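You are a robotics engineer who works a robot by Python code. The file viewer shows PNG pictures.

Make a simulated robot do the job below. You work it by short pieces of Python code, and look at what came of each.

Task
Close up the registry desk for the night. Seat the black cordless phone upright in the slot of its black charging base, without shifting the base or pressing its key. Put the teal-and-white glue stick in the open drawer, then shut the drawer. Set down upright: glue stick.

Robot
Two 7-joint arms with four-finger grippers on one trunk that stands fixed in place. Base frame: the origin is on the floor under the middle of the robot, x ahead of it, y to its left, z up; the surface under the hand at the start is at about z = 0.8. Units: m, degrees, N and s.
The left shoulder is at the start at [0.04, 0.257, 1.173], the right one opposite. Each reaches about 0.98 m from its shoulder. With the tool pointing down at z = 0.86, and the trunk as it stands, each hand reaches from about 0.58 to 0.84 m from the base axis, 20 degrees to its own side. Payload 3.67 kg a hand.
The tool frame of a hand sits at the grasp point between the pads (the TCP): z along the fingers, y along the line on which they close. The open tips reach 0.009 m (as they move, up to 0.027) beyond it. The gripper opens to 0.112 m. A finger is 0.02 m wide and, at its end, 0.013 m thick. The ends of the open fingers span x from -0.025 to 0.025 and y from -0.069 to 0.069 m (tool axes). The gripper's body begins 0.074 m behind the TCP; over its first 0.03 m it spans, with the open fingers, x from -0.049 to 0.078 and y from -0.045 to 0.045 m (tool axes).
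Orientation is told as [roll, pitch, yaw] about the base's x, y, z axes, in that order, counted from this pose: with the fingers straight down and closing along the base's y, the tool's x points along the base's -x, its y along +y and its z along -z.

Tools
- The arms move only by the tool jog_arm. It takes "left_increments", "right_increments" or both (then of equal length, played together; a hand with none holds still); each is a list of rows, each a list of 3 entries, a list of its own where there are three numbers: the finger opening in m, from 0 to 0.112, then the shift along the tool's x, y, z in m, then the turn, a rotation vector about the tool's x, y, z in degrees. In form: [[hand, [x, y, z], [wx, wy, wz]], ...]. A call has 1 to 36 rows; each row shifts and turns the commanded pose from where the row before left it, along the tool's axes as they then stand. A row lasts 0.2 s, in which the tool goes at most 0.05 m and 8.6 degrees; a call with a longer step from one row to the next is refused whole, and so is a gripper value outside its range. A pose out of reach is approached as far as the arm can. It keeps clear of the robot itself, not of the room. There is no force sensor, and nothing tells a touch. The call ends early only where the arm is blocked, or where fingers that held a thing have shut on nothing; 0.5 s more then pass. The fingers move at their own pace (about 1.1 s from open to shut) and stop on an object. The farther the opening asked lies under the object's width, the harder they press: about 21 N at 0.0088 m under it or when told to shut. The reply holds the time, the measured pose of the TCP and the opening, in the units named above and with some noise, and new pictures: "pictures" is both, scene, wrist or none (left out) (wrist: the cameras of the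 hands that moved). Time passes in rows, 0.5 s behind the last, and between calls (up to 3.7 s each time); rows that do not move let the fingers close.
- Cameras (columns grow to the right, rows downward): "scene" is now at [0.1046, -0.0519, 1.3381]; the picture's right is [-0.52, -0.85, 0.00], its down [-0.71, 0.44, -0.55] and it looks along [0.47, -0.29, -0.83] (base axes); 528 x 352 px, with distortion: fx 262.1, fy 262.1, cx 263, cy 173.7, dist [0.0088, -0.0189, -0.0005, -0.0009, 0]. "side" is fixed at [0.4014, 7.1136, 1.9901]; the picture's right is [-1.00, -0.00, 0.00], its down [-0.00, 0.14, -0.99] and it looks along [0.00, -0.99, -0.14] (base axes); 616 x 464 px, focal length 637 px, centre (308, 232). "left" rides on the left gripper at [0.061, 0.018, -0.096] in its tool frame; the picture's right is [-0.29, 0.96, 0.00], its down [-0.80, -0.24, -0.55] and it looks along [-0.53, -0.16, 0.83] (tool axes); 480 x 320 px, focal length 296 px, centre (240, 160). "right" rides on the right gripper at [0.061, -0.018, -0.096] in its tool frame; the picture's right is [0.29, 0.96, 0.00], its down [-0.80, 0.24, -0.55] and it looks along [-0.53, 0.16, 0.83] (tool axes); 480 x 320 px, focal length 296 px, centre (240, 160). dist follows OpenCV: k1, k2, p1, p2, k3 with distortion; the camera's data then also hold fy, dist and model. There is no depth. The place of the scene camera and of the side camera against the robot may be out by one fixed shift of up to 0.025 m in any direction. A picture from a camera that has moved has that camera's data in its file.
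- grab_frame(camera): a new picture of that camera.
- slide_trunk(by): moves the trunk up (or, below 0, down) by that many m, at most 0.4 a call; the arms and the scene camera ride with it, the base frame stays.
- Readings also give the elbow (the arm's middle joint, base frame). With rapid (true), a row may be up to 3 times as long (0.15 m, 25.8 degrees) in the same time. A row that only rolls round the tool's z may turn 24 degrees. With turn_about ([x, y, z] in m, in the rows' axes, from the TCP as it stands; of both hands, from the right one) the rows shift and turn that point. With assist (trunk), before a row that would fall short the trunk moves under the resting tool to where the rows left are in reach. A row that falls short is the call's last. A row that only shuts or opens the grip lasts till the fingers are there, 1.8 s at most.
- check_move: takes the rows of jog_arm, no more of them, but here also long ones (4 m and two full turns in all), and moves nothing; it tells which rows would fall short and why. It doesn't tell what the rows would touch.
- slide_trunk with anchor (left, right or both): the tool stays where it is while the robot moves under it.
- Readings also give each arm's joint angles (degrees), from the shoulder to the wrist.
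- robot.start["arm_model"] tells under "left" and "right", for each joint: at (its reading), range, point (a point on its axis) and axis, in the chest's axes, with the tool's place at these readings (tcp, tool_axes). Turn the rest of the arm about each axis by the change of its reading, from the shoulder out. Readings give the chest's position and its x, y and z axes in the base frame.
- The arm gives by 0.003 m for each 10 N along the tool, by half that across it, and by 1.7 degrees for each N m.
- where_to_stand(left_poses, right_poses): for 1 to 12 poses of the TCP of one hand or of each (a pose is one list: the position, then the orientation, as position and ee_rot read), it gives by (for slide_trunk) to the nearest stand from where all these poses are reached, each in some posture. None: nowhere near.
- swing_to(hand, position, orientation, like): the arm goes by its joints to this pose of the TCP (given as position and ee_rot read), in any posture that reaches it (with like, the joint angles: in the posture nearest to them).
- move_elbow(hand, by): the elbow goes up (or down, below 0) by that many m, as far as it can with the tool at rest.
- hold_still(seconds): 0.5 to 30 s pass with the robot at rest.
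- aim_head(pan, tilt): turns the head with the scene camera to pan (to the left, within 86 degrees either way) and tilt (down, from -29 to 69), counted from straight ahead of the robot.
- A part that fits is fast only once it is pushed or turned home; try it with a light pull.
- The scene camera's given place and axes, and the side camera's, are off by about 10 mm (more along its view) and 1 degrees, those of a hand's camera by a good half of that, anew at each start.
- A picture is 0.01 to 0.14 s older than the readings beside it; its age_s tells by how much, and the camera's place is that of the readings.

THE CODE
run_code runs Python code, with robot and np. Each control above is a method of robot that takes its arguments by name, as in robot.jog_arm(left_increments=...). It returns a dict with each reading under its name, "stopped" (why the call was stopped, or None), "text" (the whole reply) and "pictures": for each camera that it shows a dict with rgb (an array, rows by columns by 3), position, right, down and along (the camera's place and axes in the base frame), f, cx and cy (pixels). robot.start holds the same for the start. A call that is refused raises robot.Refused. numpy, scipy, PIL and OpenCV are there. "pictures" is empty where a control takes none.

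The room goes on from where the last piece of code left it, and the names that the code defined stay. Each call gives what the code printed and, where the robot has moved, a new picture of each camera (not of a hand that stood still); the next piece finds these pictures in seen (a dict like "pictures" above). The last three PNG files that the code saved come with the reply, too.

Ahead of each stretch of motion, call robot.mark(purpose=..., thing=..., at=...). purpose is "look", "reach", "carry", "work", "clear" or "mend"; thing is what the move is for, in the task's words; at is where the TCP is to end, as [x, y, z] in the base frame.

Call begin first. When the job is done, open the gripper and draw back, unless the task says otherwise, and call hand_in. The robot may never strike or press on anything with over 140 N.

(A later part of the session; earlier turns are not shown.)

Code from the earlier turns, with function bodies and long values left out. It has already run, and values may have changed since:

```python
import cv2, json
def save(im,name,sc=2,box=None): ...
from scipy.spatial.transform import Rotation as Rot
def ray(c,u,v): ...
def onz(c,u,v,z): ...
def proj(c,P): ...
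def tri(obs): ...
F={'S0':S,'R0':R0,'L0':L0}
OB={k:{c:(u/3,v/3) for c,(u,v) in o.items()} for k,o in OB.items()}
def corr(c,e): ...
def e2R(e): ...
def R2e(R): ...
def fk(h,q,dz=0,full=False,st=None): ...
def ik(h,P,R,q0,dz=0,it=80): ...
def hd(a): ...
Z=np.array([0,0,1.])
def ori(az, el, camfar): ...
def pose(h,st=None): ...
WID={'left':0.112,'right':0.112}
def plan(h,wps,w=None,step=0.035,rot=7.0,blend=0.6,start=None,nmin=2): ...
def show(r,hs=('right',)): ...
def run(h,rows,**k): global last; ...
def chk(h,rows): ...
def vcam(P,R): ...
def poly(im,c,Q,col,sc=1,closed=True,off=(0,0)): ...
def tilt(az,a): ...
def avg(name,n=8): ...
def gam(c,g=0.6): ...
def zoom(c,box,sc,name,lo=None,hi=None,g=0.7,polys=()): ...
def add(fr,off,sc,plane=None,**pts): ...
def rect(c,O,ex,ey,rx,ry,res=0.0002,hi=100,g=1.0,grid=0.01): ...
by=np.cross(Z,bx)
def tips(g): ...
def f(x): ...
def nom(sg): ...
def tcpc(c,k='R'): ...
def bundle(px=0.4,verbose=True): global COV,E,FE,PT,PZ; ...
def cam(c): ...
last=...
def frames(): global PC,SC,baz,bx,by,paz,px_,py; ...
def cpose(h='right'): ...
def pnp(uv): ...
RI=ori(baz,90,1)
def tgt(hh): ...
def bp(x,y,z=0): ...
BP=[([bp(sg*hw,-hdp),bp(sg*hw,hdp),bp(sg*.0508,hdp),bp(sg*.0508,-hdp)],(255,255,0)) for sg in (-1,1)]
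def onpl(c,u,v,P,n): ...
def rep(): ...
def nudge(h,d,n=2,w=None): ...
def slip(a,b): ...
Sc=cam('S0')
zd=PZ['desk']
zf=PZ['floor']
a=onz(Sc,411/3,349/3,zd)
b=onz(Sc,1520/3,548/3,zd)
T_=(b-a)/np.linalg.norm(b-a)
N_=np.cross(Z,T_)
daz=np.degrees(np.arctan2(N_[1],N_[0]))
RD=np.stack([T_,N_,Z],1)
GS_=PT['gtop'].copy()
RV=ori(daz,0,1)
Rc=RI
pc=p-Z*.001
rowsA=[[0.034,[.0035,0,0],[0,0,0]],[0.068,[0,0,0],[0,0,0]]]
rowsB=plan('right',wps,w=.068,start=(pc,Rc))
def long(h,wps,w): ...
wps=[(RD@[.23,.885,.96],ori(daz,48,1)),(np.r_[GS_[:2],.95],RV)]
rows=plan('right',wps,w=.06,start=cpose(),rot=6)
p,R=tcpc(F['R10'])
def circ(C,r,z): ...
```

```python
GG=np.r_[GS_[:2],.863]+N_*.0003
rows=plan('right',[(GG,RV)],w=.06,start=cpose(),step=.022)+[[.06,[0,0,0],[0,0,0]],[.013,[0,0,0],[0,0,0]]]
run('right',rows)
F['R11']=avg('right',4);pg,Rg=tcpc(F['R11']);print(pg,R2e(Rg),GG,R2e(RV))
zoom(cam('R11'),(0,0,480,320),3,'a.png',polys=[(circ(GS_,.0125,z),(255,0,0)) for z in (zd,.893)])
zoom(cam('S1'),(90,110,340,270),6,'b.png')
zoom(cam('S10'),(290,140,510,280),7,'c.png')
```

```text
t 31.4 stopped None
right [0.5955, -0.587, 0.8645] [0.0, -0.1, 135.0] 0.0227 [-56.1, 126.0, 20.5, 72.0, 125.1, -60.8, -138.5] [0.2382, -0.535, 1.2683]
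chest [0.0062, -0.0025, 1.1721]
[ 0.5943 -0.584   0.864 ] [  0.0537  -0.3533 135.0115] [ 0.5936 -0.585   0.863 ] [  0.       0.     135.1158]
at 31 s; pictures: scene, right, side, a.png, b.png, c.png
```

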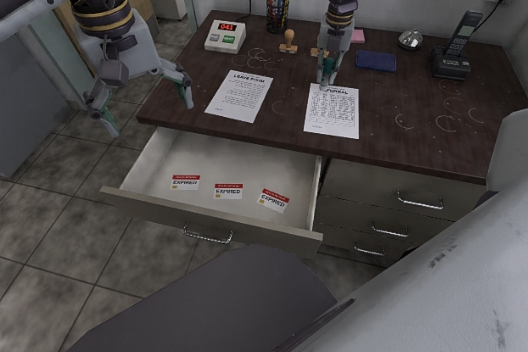

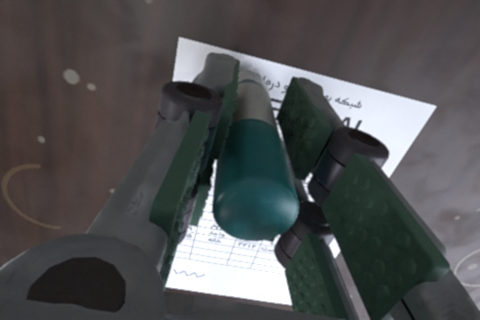

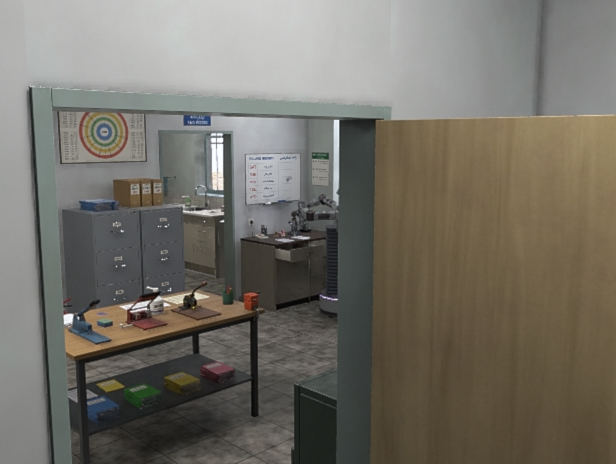

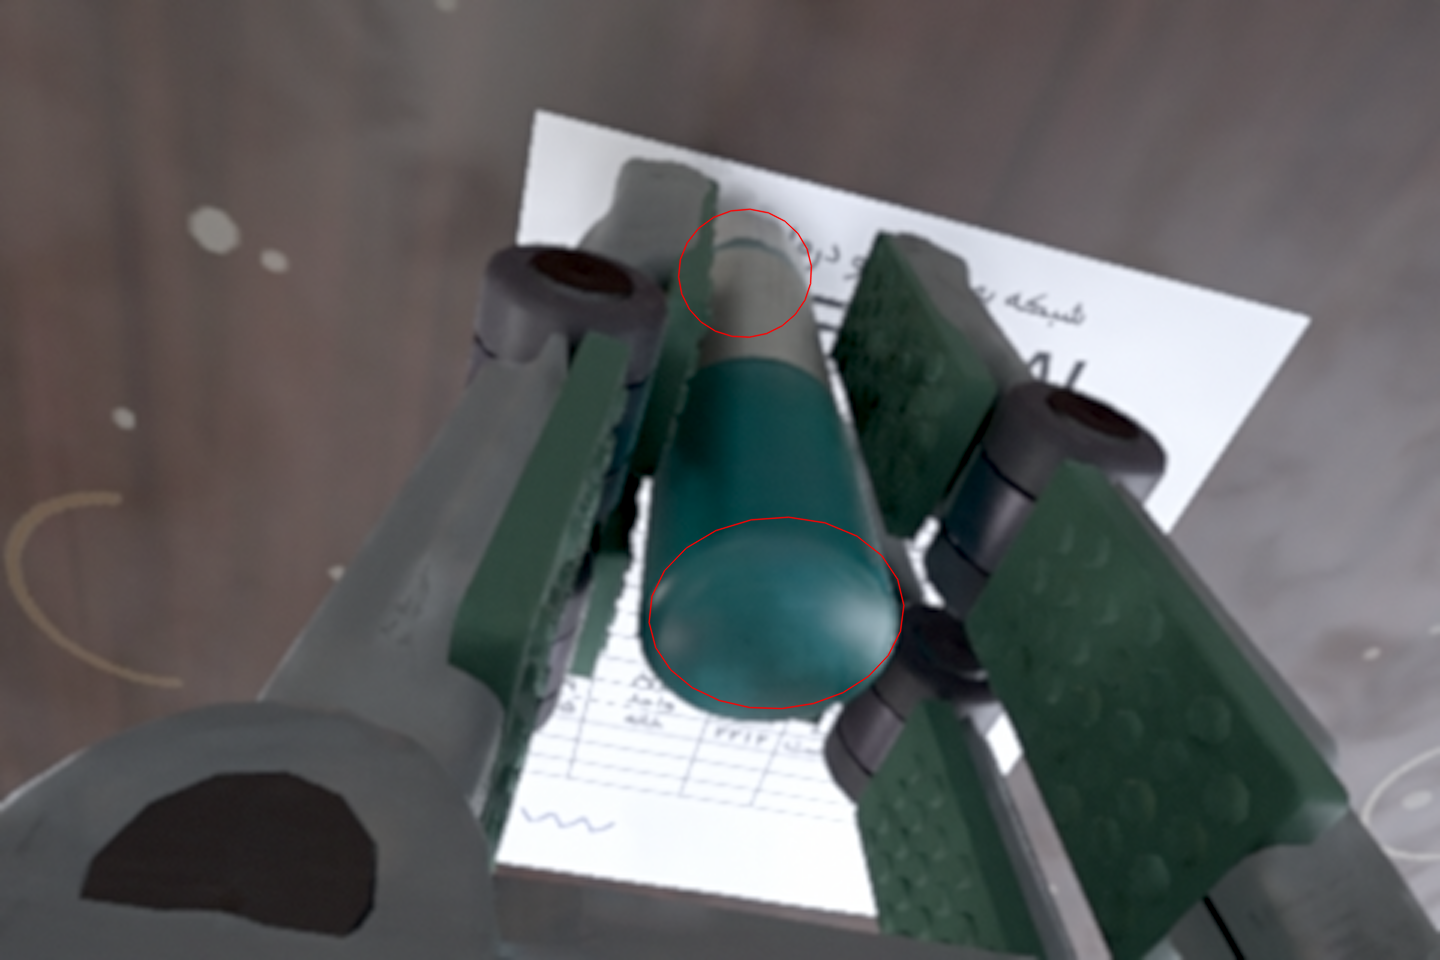

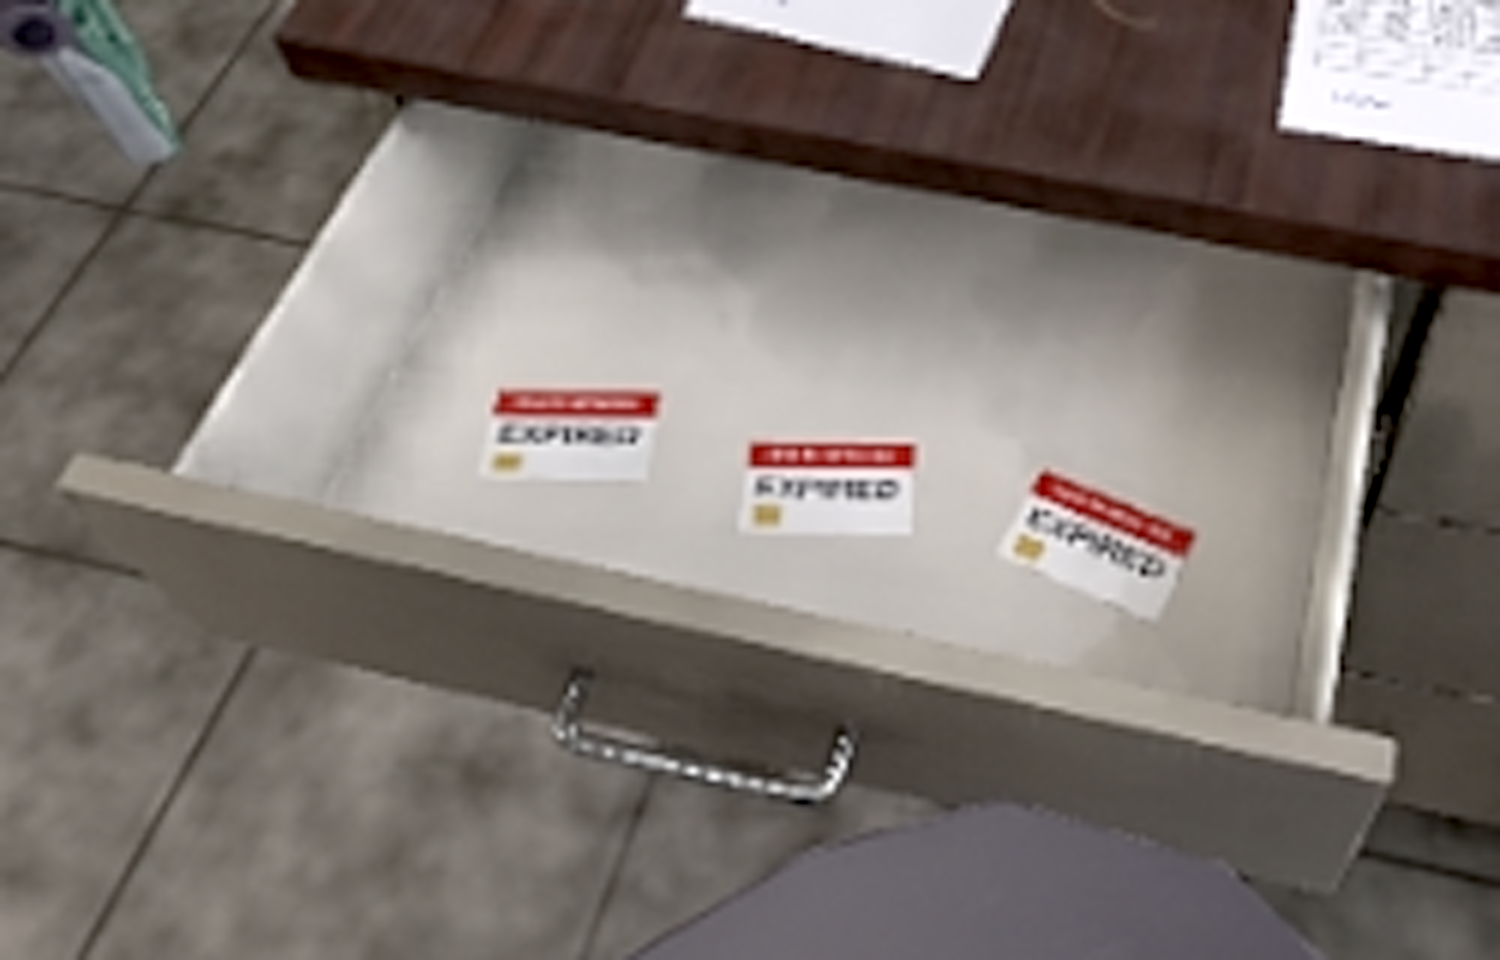

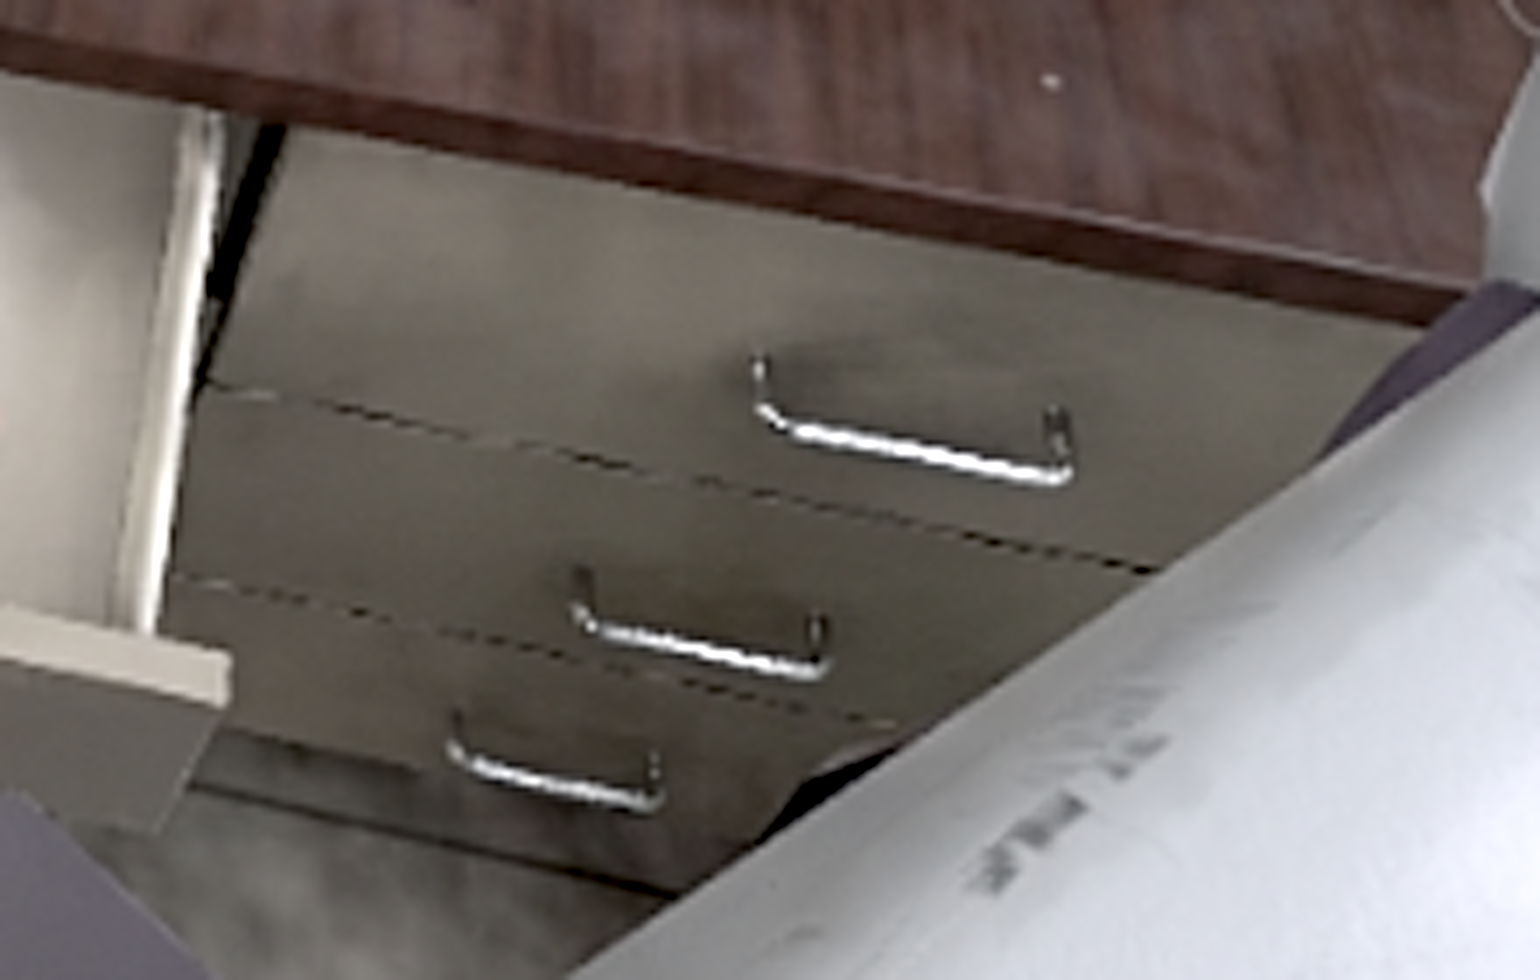

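```python
S1=cam('S1');Lc=cam('L0')
def nz(obs):
    A=[];b=[]
    for o_ in obs:
        o,d=ray(*o_);o=(RD.T@o)[1:];d=(RD.T@d)[1:];nn=np.array([-d[1],d[0]])/np.linalg.norm(d);A.append(nn);b.append(nn@o)
    return np.linalg.lstsq(np.array(A),np.array(b),rcond=None)[0]
print('outer top',nz([(S1,90+300/6,110+540/6),(Lc,1000/3,80/3)]),'inner top',nz([(S1,90+300/6,110+501/6),(Lc,950/3,107/3)]))
for k,uv in dict(OL=(57,487),OR=(1392,785),IL=(80,455),IR=(1396,744)).items(): print(k,RD.T@onz(S1,90+uv[0]/6,110+uv[1]/6,.768))
for k,uv in dict(BR=(1333,893),hL=(580,677),hR=(848,735),BL=(180,622)).items(): print(k,RD.T@onpl(S1,90+uv[0]/6,110+uv[1]/6,N_*.359,N_))
for n in (.59,.60,.61,.62): print(n,[RD.T@onpl(cam('S10'),290+u/7,140+v/7,N_*n,N_) for u,v in ((288,125),(208,380),(760,355),(1055,410))])
print('underside',RD.T@onpl(S1,90+800/6,110+168/6,N_*.587,N_))
hs=pg[2]-zd;PL=RD@[-.157,.447,zf+hs];print(hs,PL)
RV2=Rg.copy()
wr=[(pg+Z*.04,RV2,.02),(RD@[-.145,.50,.905],RV2),(PL+Z*.13,RV2),(PL+Z*.022,RV2,.028)]
rr=plan('right',wr,start=cpose());chk('right',rr);chk('right',long('right',wr+[(PL,RV2)],.013))
RL=ori(daz,45,0)
tipo=RD.T@(RL@[-.025,0,.027]);print(tipo)
PP=RD@(np.array([-.36,.335,.715])-tipo)
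wl=[(RD@[-.36,.29,.86],ori(daz+8,36,0)),(PP,RL,.025)]
rl=plan('left',wl,w=.02,start=cpose('left'));chk('left',rl);chk('left',long('left',wl+[(PP+N_*.29,RL)],.02))
q=last['left_joint angles'];p,R=cpose('left')
for w,d,rv in rl:
    p=p+R@d;R=R@Rot.from_rotvec(rv,degrees=True).as_matrix();q,e=ik('left',p,R,q)
    print(RD.T@p,np.round(q),round(e,4),fk('left',q,full=True)[2][3])
```

```text
outer top [0.3594 0.7545] inner top [0.3763 0.7546]
OL [-0.4995  0.3535  0.768 ]
OR [0.049  0.3533 0.768 ]
IL [-0.4989  0.3695  0.768 ]
IR [0.0488 0.3694 0.768 ]
BR [0.0507 0.359  0.6131]
hL [-0.2973  0.359   0.6695]
hR [-0.1713  0.359   0.6736]
BL [-0.5219  0.359   0.6175]
0.59 [array([0.0475, 0.59  , 0.7673]), array([0.0523, 0.59  , 0.5701]), array([0.2605, 0.59  , 0.6758]), array([0.3753, 0.59  , 0.6769])]
0.6 [array([0.0493, 0.6   , 0.7551]), array([0.0541, 0.6   , 0.5536]), array([0.2669, 0.6   , 0.6616]), array([0.3842, 0.6   , 0.6627])]
0.61 [array([0.051 , 0.61  , 0.7429]), array([0.056 , 0.61  , 0.5371]), array([0.2732, 0.61  , 0.6474]), array([0.393 , 0.61  , 0.6485])]
0.62 [array([0.0528, 0.62  , 0.7307]), array([0.0578, 0.62  , 0.5207]), array([0.2796, 0.62  , 0.6332]), array([0.4019, 0.62  , 0.6344])]
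underside [-0.255   0.587   0.7721]
0.06626192544793919 [ 0.4275 -0.2042  0.7029]
21 right hand would fall short: row 20, 21 (row 20: joint 1, 2 at its end (1 is at the shoulder); short by 0.005 m and 0.0 degrees; another posture of the arm reaches the last pose; with assist the robot looks for a place from which the rows are in reach)
5 right hand would fall short: row 4, 5 (row 4: joint 1, 2 at its end (1 is at the shoulder); short by 0.01 m and 0.0 degrees; another posture of the arm reaches the last pose; with assist the robot looks for a place from which the rows are in reach)
[ 0.      0.0368 -0.0014]
15 every row is in reach
3 every row is in reach
[-0.2981  0.41    1.0241] [  88.   12.  -78.   92.  -92.  101. -102.] 0.0001 [0.3915 0.3017 1.1686]
[-0.3051  0.3964  1.0055] [  87.   17.  -80.   99.  -96.   97. -104.] 0.0 [0.387  0.3276 1.1593]
[-0.3139  0.3794  0.9823] [  85.   22.  -81.  106. -101.   93. -107.] 0.0 [0.3782 0.3596 1.148 ]
[-0.3226  0.3625  0.9592] [  83.   28.  -83.  113. -107.   88. -110.] 0.0 [0.3659 0.3912 1.137 ]
[-0.3314  0.3455  0.936 ] [  81.   33.  -86.  119. -114.   82. -113.] 0.0 [0.3497 0.4224 1.1263]
[-0.3401  0.3286  0.9128] [  79.   39.  -88.  125. -121.   76. -117.] 0.0 [0.3295 0.4528 1.1161]
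[-0.3489  0.3116  0.8896] [  76.   45.  -91.  129. -129.   70. -121.] 0.0 [0.3052 0.482  1.1068]
[-0.3568  0.2964  0.8662] [  73.   50.  -94.  132. -137.   62. -124.] 0.0 [0.2795 0.5067 1.0986]
[-0.3599  0.2912  0.8418] [  70.   52.  -97.  131. -143.   57. -126.] 0.0 [0.2659 0.5161 1.0891]
[-0.36    0.2925  0.8168] [  68.   53.  -98.  129. -148.   53. -126.] 0.0 [0.261  0.5164 1.078 ]
[-0.36    0.2939  0.7917] [  65.   52.  -99.  127. -153.   48. -125.] 0.0 [0.2568 0.5156 1.0667]
[-0.36    0.2954  0.7666] [  62.   52. -100.  124. -158.   44. -125.] 0.0 [0.2529 0.5138 1.0551]
[-0.36    0.2968  0.7416] [  57.   52.  -98.  121. -162.   41. -126.] 0.0001 [0.2423 0.5121 1.0349]
[-0.36    0.2979  0.7215] [  41.   51.  -83.  119. -162.   39. -137.] 0.0001 [0.2049 0.5097 0.9887]
[-0.36    0.2982  0.7164] [  38.   51.  -81.  118. -162.   39. -140.] 0.0001 [0.197  0.508  0.9798]
at 31 s; pictures: scene, side
```

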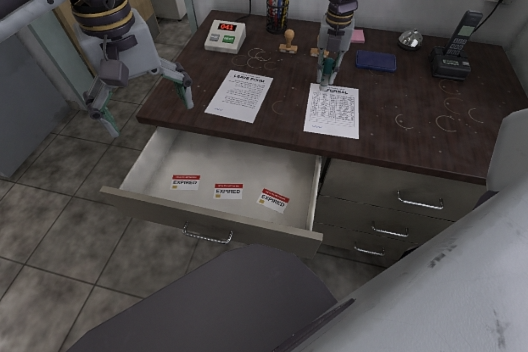

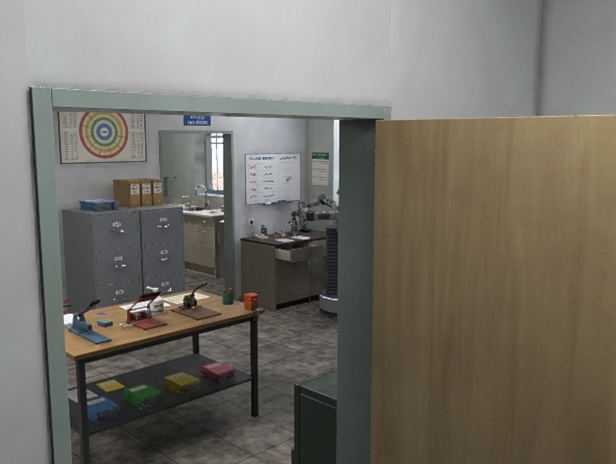

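```python
for t,n in ((-.157,.43),(-.14,.435),(-.12,.43),(-.10,.428),(-.08,.425),(-.157,.49)):
    PL=RD@[t,n,zf+hs]
    wr=[(pg+Z*.04,RV2,.02),(RD@[t+.012,n+.05,.905],RV2),(PL+Z*.13,RV2),(PL-Z*.008,RV2,.028)]
    print(t,n,end=' ');chk('right',plan('right',wr,start=cpose()))
```

```text
-0.157 0.43 22 right hand would fall short: row 20, 21, 22 (row 20: joint 1, 2 at its end (1 is at the shoulder); short by 0.017 m and 0.0 degrees; another posture of the arm reaches the last pose; with assist the robot looks for a place from which the rows are in reach)
-0.14 0.435 22 right hand would fall short: row 20, 21, 22 (row 20: joint 1, 2 at its end (1 is at the shoulder); short by 0.004 m and 0.0 degrees; another posture of the arm reaches the last pose; with assist the robot looks for a place from which the rows are in reach)
-0.12 0.43 22 right hand would fall short: row 21, 22 (row 21: joint 1, 2 at its end (1 is at the shoulder); short by 0.015 m and 0.0 degrees; another posture of the arm reaches the last pose; with assist the robot looks for a place from which the rows are in reach)
-0.1 0.428 22 right hand would fall short: row 21, 22 (row 21: joint 1, 2 at its end (1 is at the shoulder); short by 0.004 m and 0.0 degrees; another posture of the arm reaches the last pose; with assist the robot looks for a place from which the rows are in reach)
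-0.08 0.425 22 every row is in reach
-0.157 0.49 21 right hand would fall short: row 20, 21 (row 20: joint 1, 2 at its end (1 is at the shoulder); short by 0.024 m and 0.0 degrees; another posture of the arm reaches the last pose; with assist the robot looks for a place from which the rows are in reach)
at 31 s; pictures: scene, side
```

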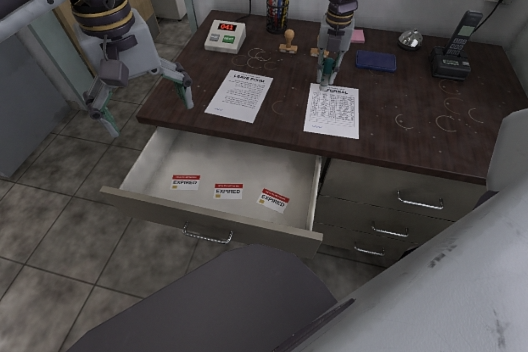

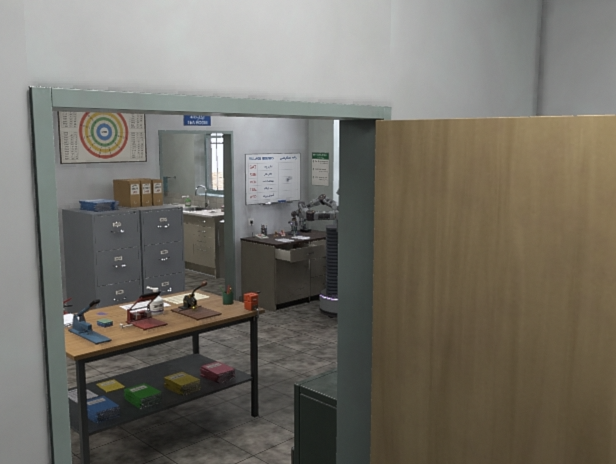

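```python
PL=RD@[-.157,.445,zf+hs]
wr=[(pg+Z*.04,RV2,.02),(RD@[-.14,.495,.90],RV2),(PL+Z*.13,RV2,.028)]
rr=plan('right',wr,start=cpose())
wl=[(RD@[-.355,.30,.88],ori(daz+8,36,0)),(PP+Z*.10,RL,.025)]
rl=plan('left',wl,w=.02,start=cpose('left'))
while len(rl)<len(rr): rl.append([.02,[0,0,0],[0,0,0]])
txt=robot.check_move(left_increments=rl,right_increments=rr)['text'];print(len(rr),txt)
if 'every row is in reach' in txt:
    robot.mark(purpose='carry',thing='glue stick',at=PL.tolist())
    last=robot.jog_arm(left_increments=rl,right_increments=rr);WID['left']=.02;show(last,('left','right'))
    F['R12']=avg('right',4);F['L12']=avg('left',4);F['S12']=avg('scene',4)
    print(RD.T@cpose()[0],R2e(cpose()[1]),RD.T@cpose('left')[0])
    zoom(cam('R12'),(0,0,480,320),3,'a.png',polys=[(circ(PL,.0125,zf),(255,0,0))]+[(circ(PT[k],.003,zf),(0,0,255)) for k in ('c1','c2','c3')])
    zoom(cam('L12'),(0,0,480,320),3,'b.png')
```

```text
17 every row is in reach
t 36.0 stopped None
left [0.4644, 0.0424, 0.8173] [0.0, -45.2, -44.7] 0.0199 [65.3, 55.3, -98.2, 129.5, -154.7, 43.5, -127.8] [0.243, 0.5259, 1.0754]
right [0.4288, -0.2016, 0.8293] [0.1, -0.1, 134.9] 0.0227 [-54.3, 139.6, 31.7, 124.7, 96.5, -48.9, -67.1] [0.2819, -0.4721, 1.3115]
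chest [0.0043, 0.0003, 1.173]
[-0.1601  0.4476  0.8299] [  0.2273  -0.3014 134.8553] [-0.359   0.2989  0.8179]
at 36 s; pictures: scene, right, left, side, a.png, b.png
```

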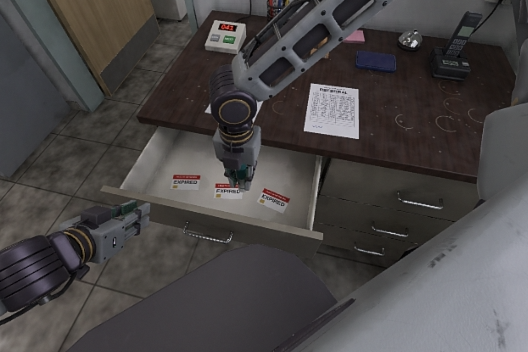

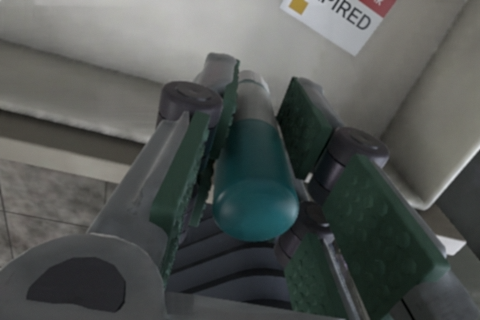

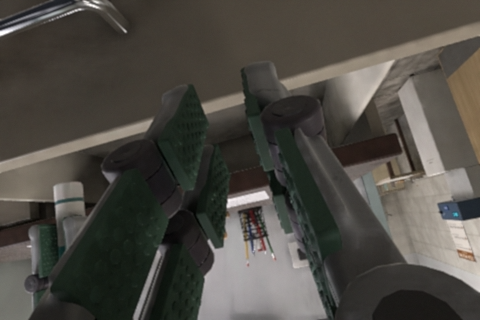

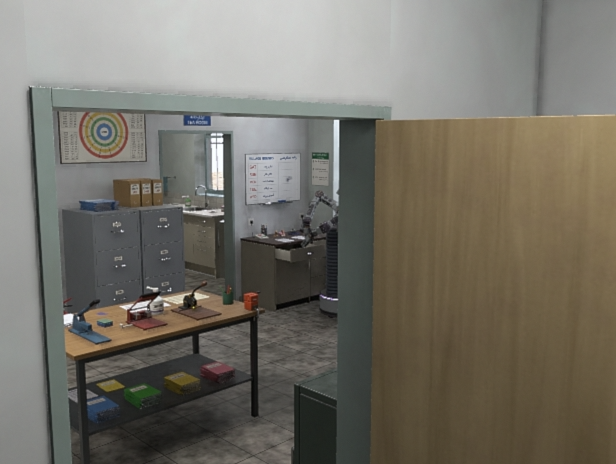

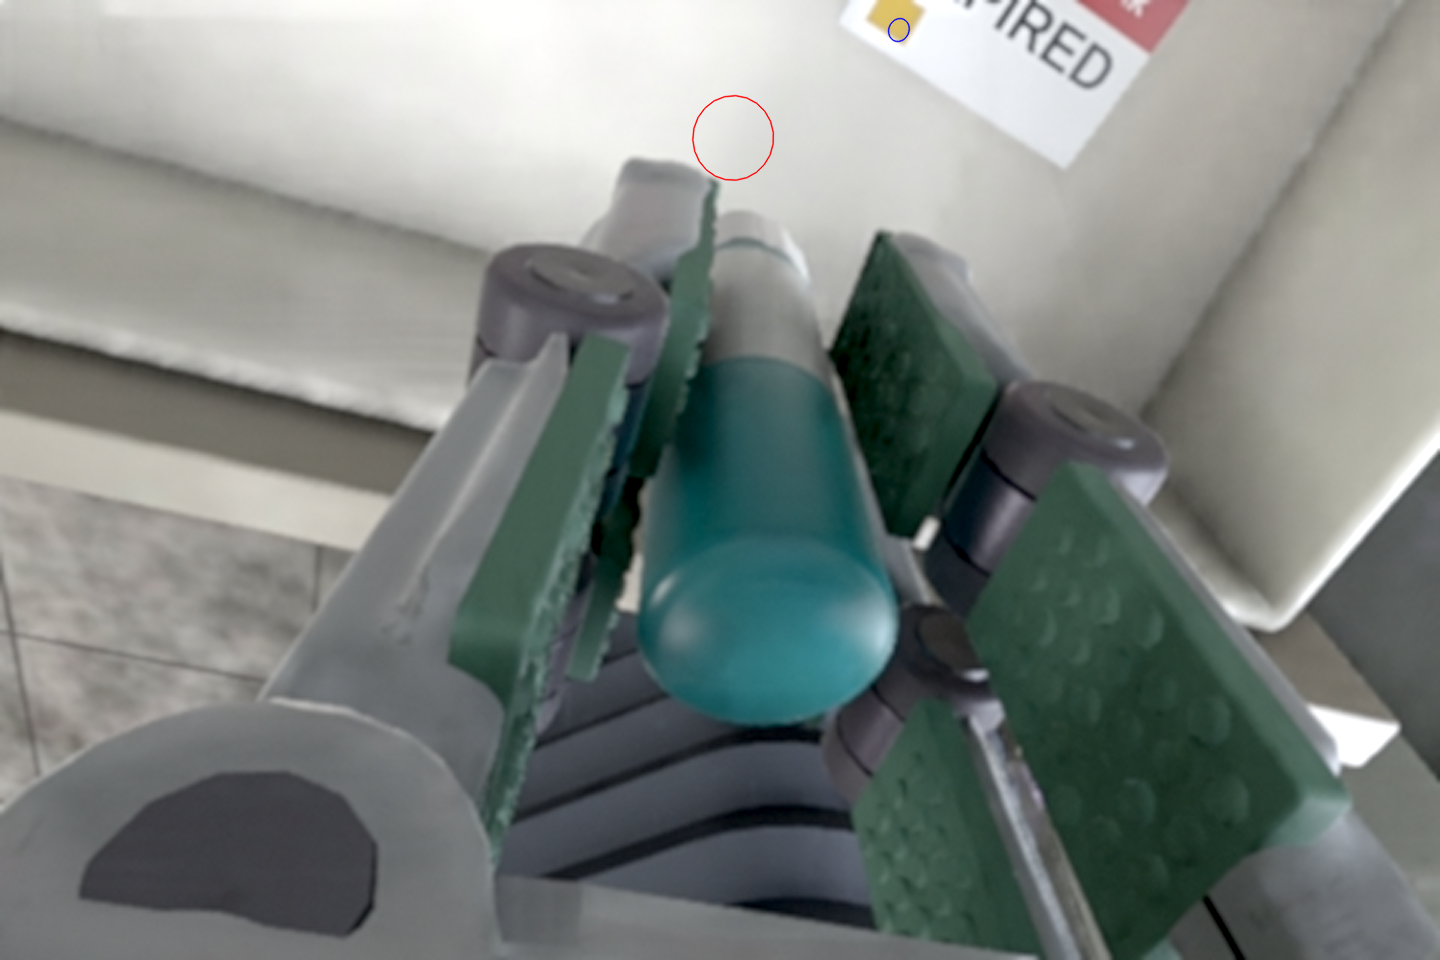

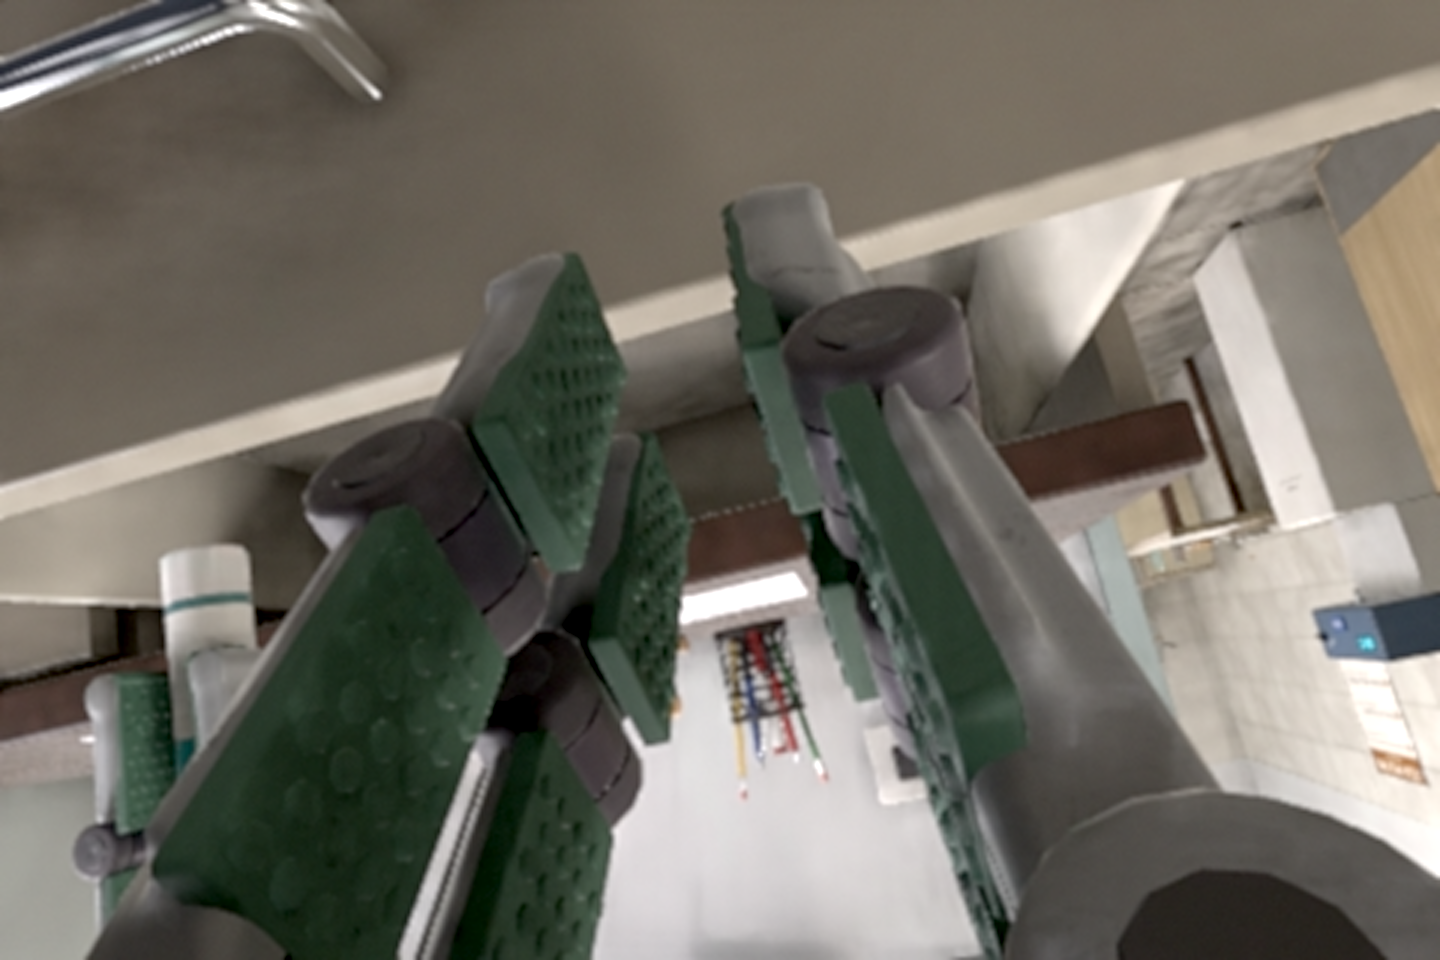

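```python
add('R12',(0,0),3,'floor',c3FL=(838,20),c3FR=(1063,171),c3rR=(1152,54),c3=(895,16))
add('R0',(0,0),3,'floor',c3FL=(1188,171),c3FR=(1191,20),c3rR=(1122,40),c3BR=(1092,48),c3BL=(1102,194))
add('S1',(90,110),6,c3FL=(995,557),c3FR=(1156,622),c3BR=(1196,532),c3BL=(1043,470))
add('L0',(0,0),3,c3FL=(353,8),c3BL=(305,98))
add('R10',(0,0),3,rA=(585,32),rB=(1125,191),rC=(480,642))
add('R11',(0,0),3,rA=(537,109),rB=(1311,318),rC=(497,863))
add('L12',(0,0),3,dFL=(1206,460))
bundle(verbose=['c3FL','c3FR','c3BR','rA','rB','dFL'])
print(np.linalg.norm(PT['c3FL']-PT['c3FR']),np.linalg.norm(PT['c3BR']-PT['c3FR']),np.linalg.norm(PT['rA']-PT['rB']),np.linalg.norm(PT['rA']-PT['rC']))
S1=cam('S1');Lc=cam('L0')
print('outer top',nz([(S1,90+300/6,110+540/6),(Lc,1000/3,80/3),(cam('L12'),1000/3,188/3),(cam('R12'),200/3,519/3)]))
print('floor/front wall',nz([(cam('R12'),250/3,185/3),(cam('R0'),1372/3,200/3)]))
print('stick bottom',RD.T@onpl(cam('L12'),205/3,550/3,cpose()[0],(T_+N_)/2**.5))
```

```text
cost 200.45786441378385 {'bdisp': 0.8451, 'desk': 0.799, 'face': 0.8247, 'floor': 0.6341, 'pink': 0.8074} [0.001  0.0007 0.0008 0.0011 0.0013] [0.0251 0.0052 0.0574 0.01  ]
S [ 0.012  -0.0108  0.0137] [ 0.5934 -0.2159  0.0946] [0.0019 0.0023 0.0016] [0.1553 0.1231 0.067 ]
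R [-0.005   0.0028  0.0038] [0.4617 0.2989 0.2167] [0.0002 0.0005 0.0006] [0.0724 0.0618 0.0623]
L [ 0.0023 -0.0015  0.0029] [-0.1091  0.1808  0.4564] [0.0003 0.0006 0.0007] [0.1005 0.1093 0.0824]
rA [ 0.6369 -0.5683  0.799 ] [0.0003 0.0003 0.0008] {'S0': [-0.1, -0.2], 'R0': [-0.1, -0.1], 'R10': [-0.6, 0.0], 'R11': [0.3, -0.0]}
rB [ 0.5353 -0.6775  0.7989] [0.0003 0.0003 0.0008] {'S0': [-0.0, 0.4], 'R0': [0.0, -0.1], 'R1': [0.2, 0.4], 'S1': [-0.1, 0.5], 'R10': [-0.8, 0.1], 'R11': [0.7, -0.2]}
rC [ 0.4808 -0.4257  0.8001] [0.0006 0.0006 0.0009] {'S0': [0.1, 0.0], 'R0': [0.0, -0.5], 'R10': [1.5, 0.7], 'R11': [-18.9, -3.1]}
dFL [ 0.7831 -0.0506  0.7987] [0.0011 0.001  0.0008] {'S0': [-0.9, -0.3], 'L0': [1.0, 0.2], 'L12': [-1.4, 0.0]}
LOF [ 0.5015 -0.9682  0.8447] [0.0005 0.0005 0.0011] {'R2': [0.0, 0.5], 'R1': [-1.1, -0.3]}
c3FL [ 0.4394 -0.2443  0.6337] [0.0004 0.0004 0.0012] {'R12': [0.2, 0.5], 'R0': [0.2, 0.1], 'S1': [0.3, -0.9], 'L0': [0.2, 0.7]}
c3FR [ 0.3664 -0.2898  0.634 ] [0.0005 0.0004 0.0012] {'R12': [0.1, -0.1], 'R0': [0.1, -0.2], 'S1': [-0.3, -0.1]}
c3BR [ 0.3956 -0.3358  0.634 ] [0.0006 0.0007 0.0012] {'R0': [0.1, 0.1], 'S1': [0.3, 0.1]}
0.08606716340650776 0.05450778314756924 0.14919703951424118 0.21141270781882582
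outer top [0.3596 0.762 ]
floor/front wall [0.388  0.6368]
stick bottom [-0.1613  0.4488  0.7648]
at 36 s; pictures: none, as the robot has not moved
```

```python
OB['rC'].pop('R11')
last=robot.slide_trunk(by=-0.12);show(last,('left','right'))
F['R13']=avg('right',4);F['L13']=avg('left',4);F['S13']=avg('scene',4)
p,R=cpose();print(RD.T@p,R2e(R),RD.T@cpose('left')[0])
zoom(cam('R13'),(0,0,480,320),3,'a.png',polys=[([RD@[t,.388,.6355] for t in (-.3,-.02)],(255,0,0))])
chk('right',nudge('right',-Z*.016,3))
```

```text
t 38.0 stopped None
left [0.4629, 0.044, 0.6977] [0.0, -45.3, -44.7] 0.0199 [65.6, 55.5, -98.3, 129.7, -154.6, 43.4, -127.8] [0.2424, 0.5266, 0.9537]
right [0.4302, -0.2025, 0.711] [0.1, -0.1, 135.0] 0.0227 [-54.2, 139.6, 31.7, 124.7, 96.7, -49.0, -67.1] [0.2832, -0.4712, 1.1939]
chest [0.0039, 0.0009, 1.0529]
[-0.159   0.4452  0.7098] [  0.2804  -0.1936 134.9318] [-0.3592  0.2972  0.6982]
3 every row is in reach
at 38 s; pictures: scene, right, left, side, a.png
```

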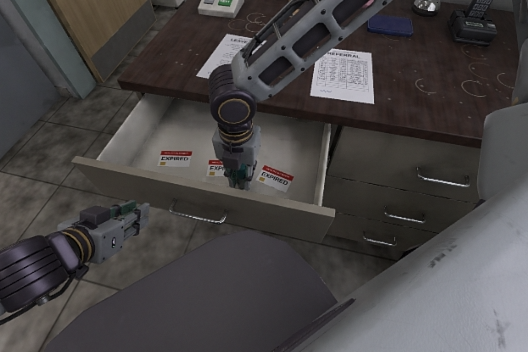

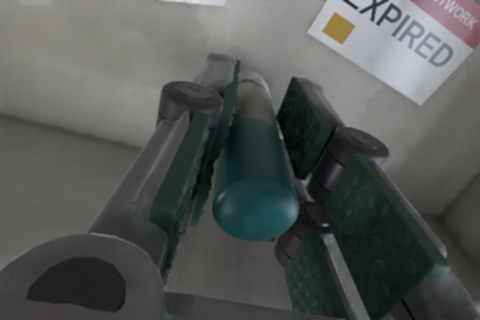

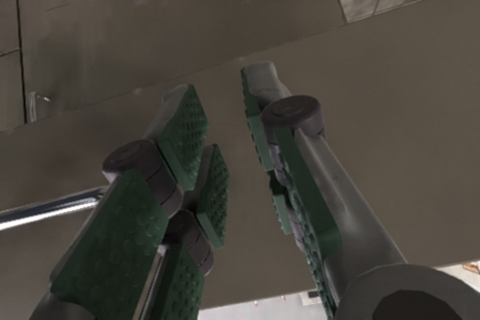

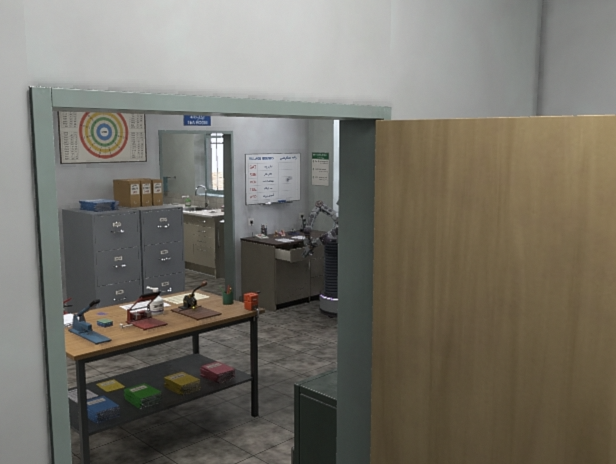

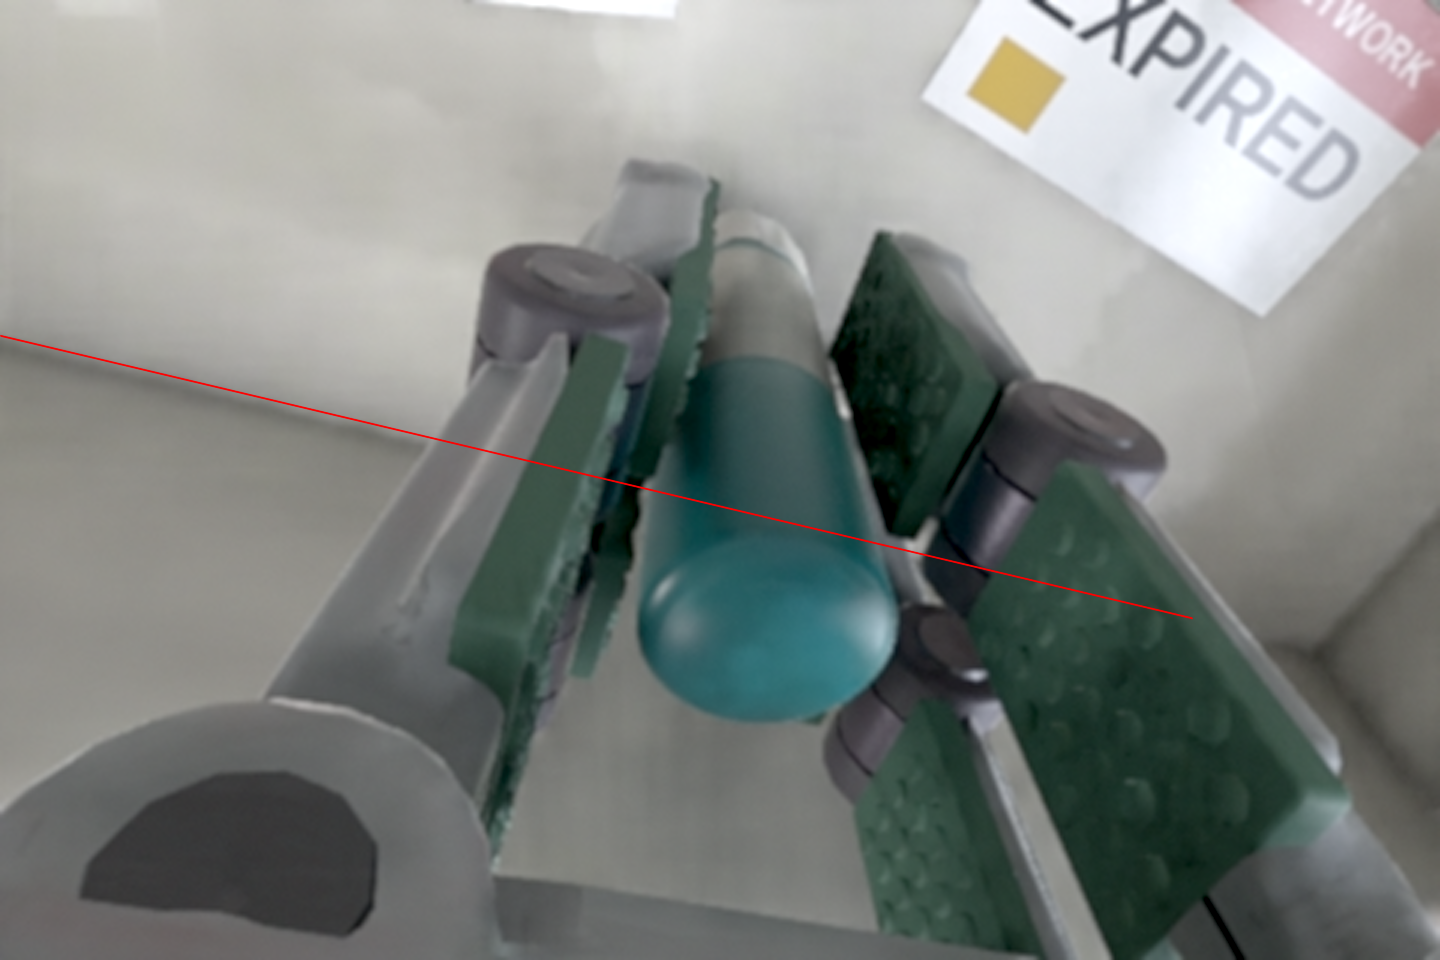

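```python
from scipy.optimize import brentq
def zsize(c,a,b,L): return brentq(lambda z:np.linalg.norm(onz(c,a[0]/3,a[1]/3,z)-onz(c,b[0]/3,b[1]/3,z))-L,.5,c['position'][2]-.02)
z1=zsize(cam('R13'),(921,98),(1264,317),.0856);z0=zsize(cam('R11'),(537,109),(1311,318),.148)
t1=tri([(cam('R13'),1264/3,317/3),(cam('R12'),1063/3,171/3)])
print(z1,z0,t1,zsize(cam('R12'),(838,20),(1063,171),.0856))
gap=cpose()[0][2]-(pg[2]-z0)-z1;print(gap)
if .006<gap<.014:
    d=gap+.0012
    rows=nudge('right',-Z*d*.45,1)+nudge('right',-Z*d*.3,1)+nudge('right',-Z*d*.15,1)+nudge('right',-Z*d*.1,1)
    run('right',rows);p,R=cpose();print(RD.T@p,R2e(R))
    F['R14']=avg('right',4);print(slip(F['R13'],F['R14']))
    zoom(cam('R14'),(0,0,480,320),3,'a.png')
```

```text
0.6364485388972334 0.8000725373592742 (array([ 0.3688, -0.2885,  0.6401]), [0.0001, 0.0001]) 0.6370749024070322
0.009425078856894475
t 39.0 stopped None
right [0.4285, -0.2024, 0.6997] [0.1, -0.1, 135.0] 0.0227 [-55.6, 140.3, 31.4, 124.1, 95.5, -47.8, -66.4] [0.2888, -0.4689, 1.1859]
chest [0.0041, 0.0008, 1.053]
[-0.1599  0.447   0.6996] [  0.3136  -0.2418 135.0386]
((-0.02091867861611263, -0.1183711337429898), 0.9110317018179026)
at 39 s; pictures: scene, right, side, a.png
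```

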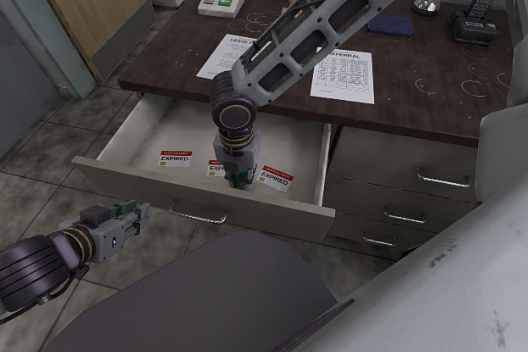

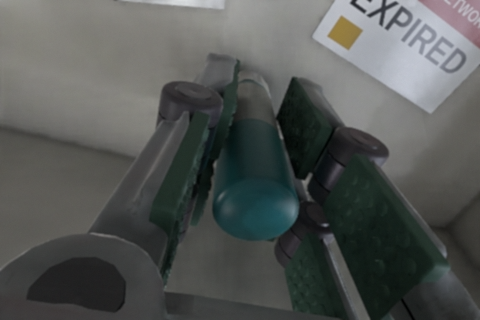

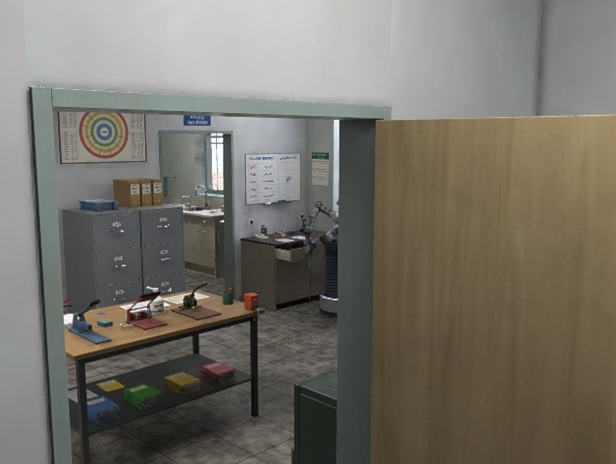

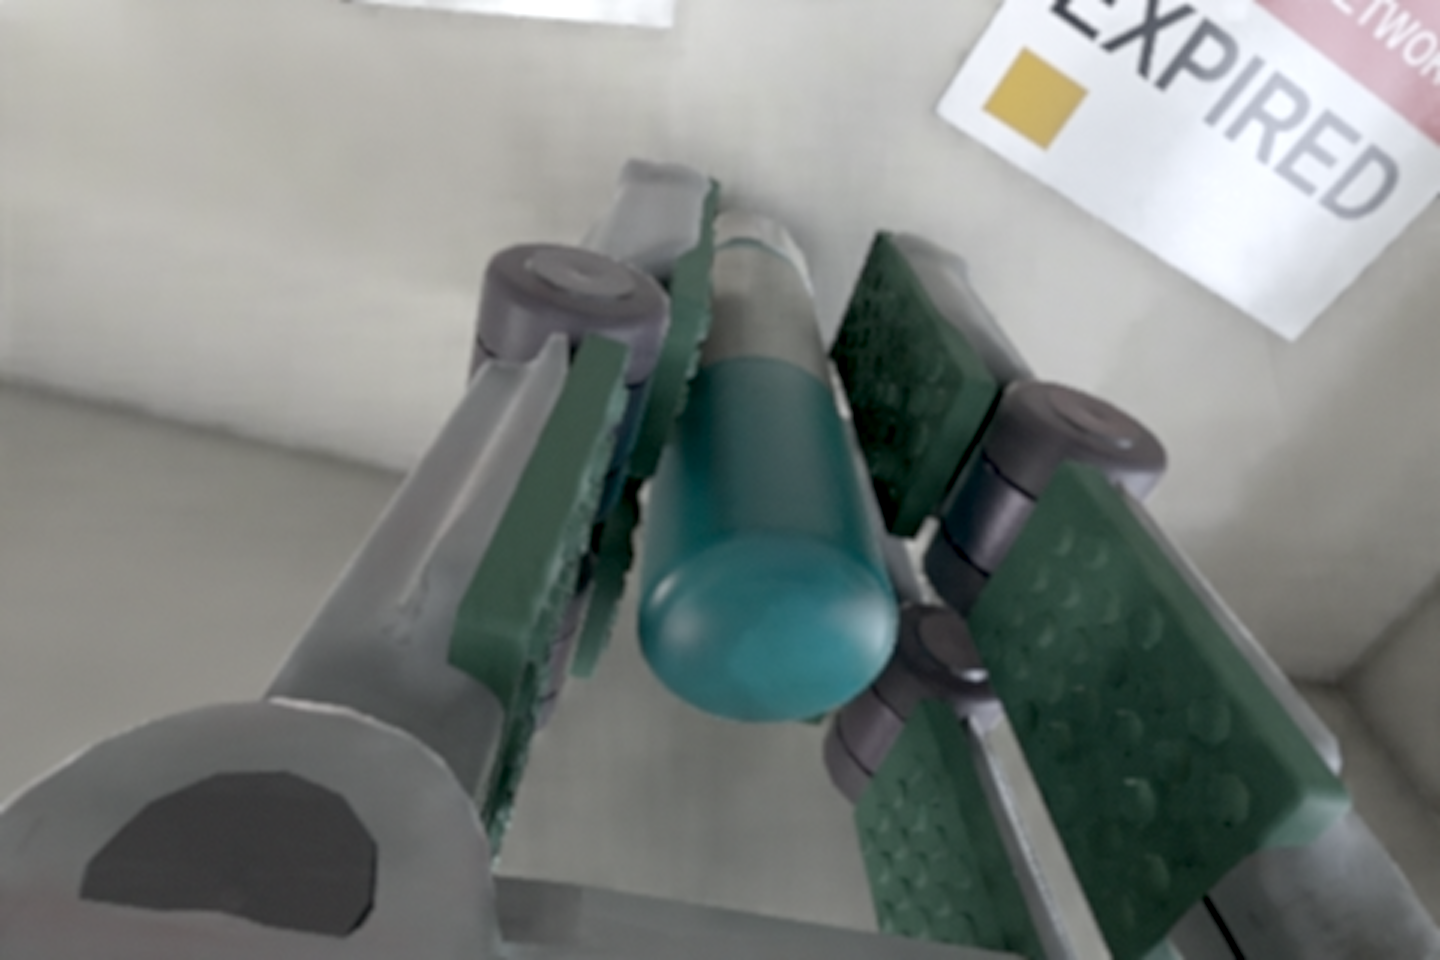

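```python
print(zsize(cam('R14'),(936,111),(1295,340),.0856))
run('right',nudge('right',-Z*.0015,1));p,R=cpose();print(RD.T@p,R2e(R))
F['R15']=avg('right',4);print(slip(F['R14'],F['R15']))
box=np.s_[0:110,310:470];win=cv2.createHanningWindow((160,110),cv2.CV_64F)
print(cv2.phaseCorrelate(F['R14']['rgbf'][box].mean(2),F['R15']['rgbf'][box].mean(2),win))
Q=onz(cam('R14'),390,50,.636);print('free would be',proj(cam('R14'),Q+Z*.0015)-proj(cam('R14'),Q))
```

```text
0.6372161893108186
t 39.4 stopped None
right [0.4283, -0.2025, 0.6996] [0.0, -0.1, 135.0] 0.0227 [-55.6, 140.3, 31.3, 124.1, 95.3, -47.7, -66.3] [0.2888, -0.4689, 1.1859]
chest [0.004, 0.0009, 1.053]
[-0.1596  0.4469  0.6994] [  0.2439  -0.2154 135.0336]
((0.03522857969091575, 0.0018044607422069703), 0.8568664620986357)
((-0.07438733533201969, -0.07915797543325453), 0.9195145127079617)
free would be [[1.2721 0.709 ]]
at 39 s; pictures: scene, side
```

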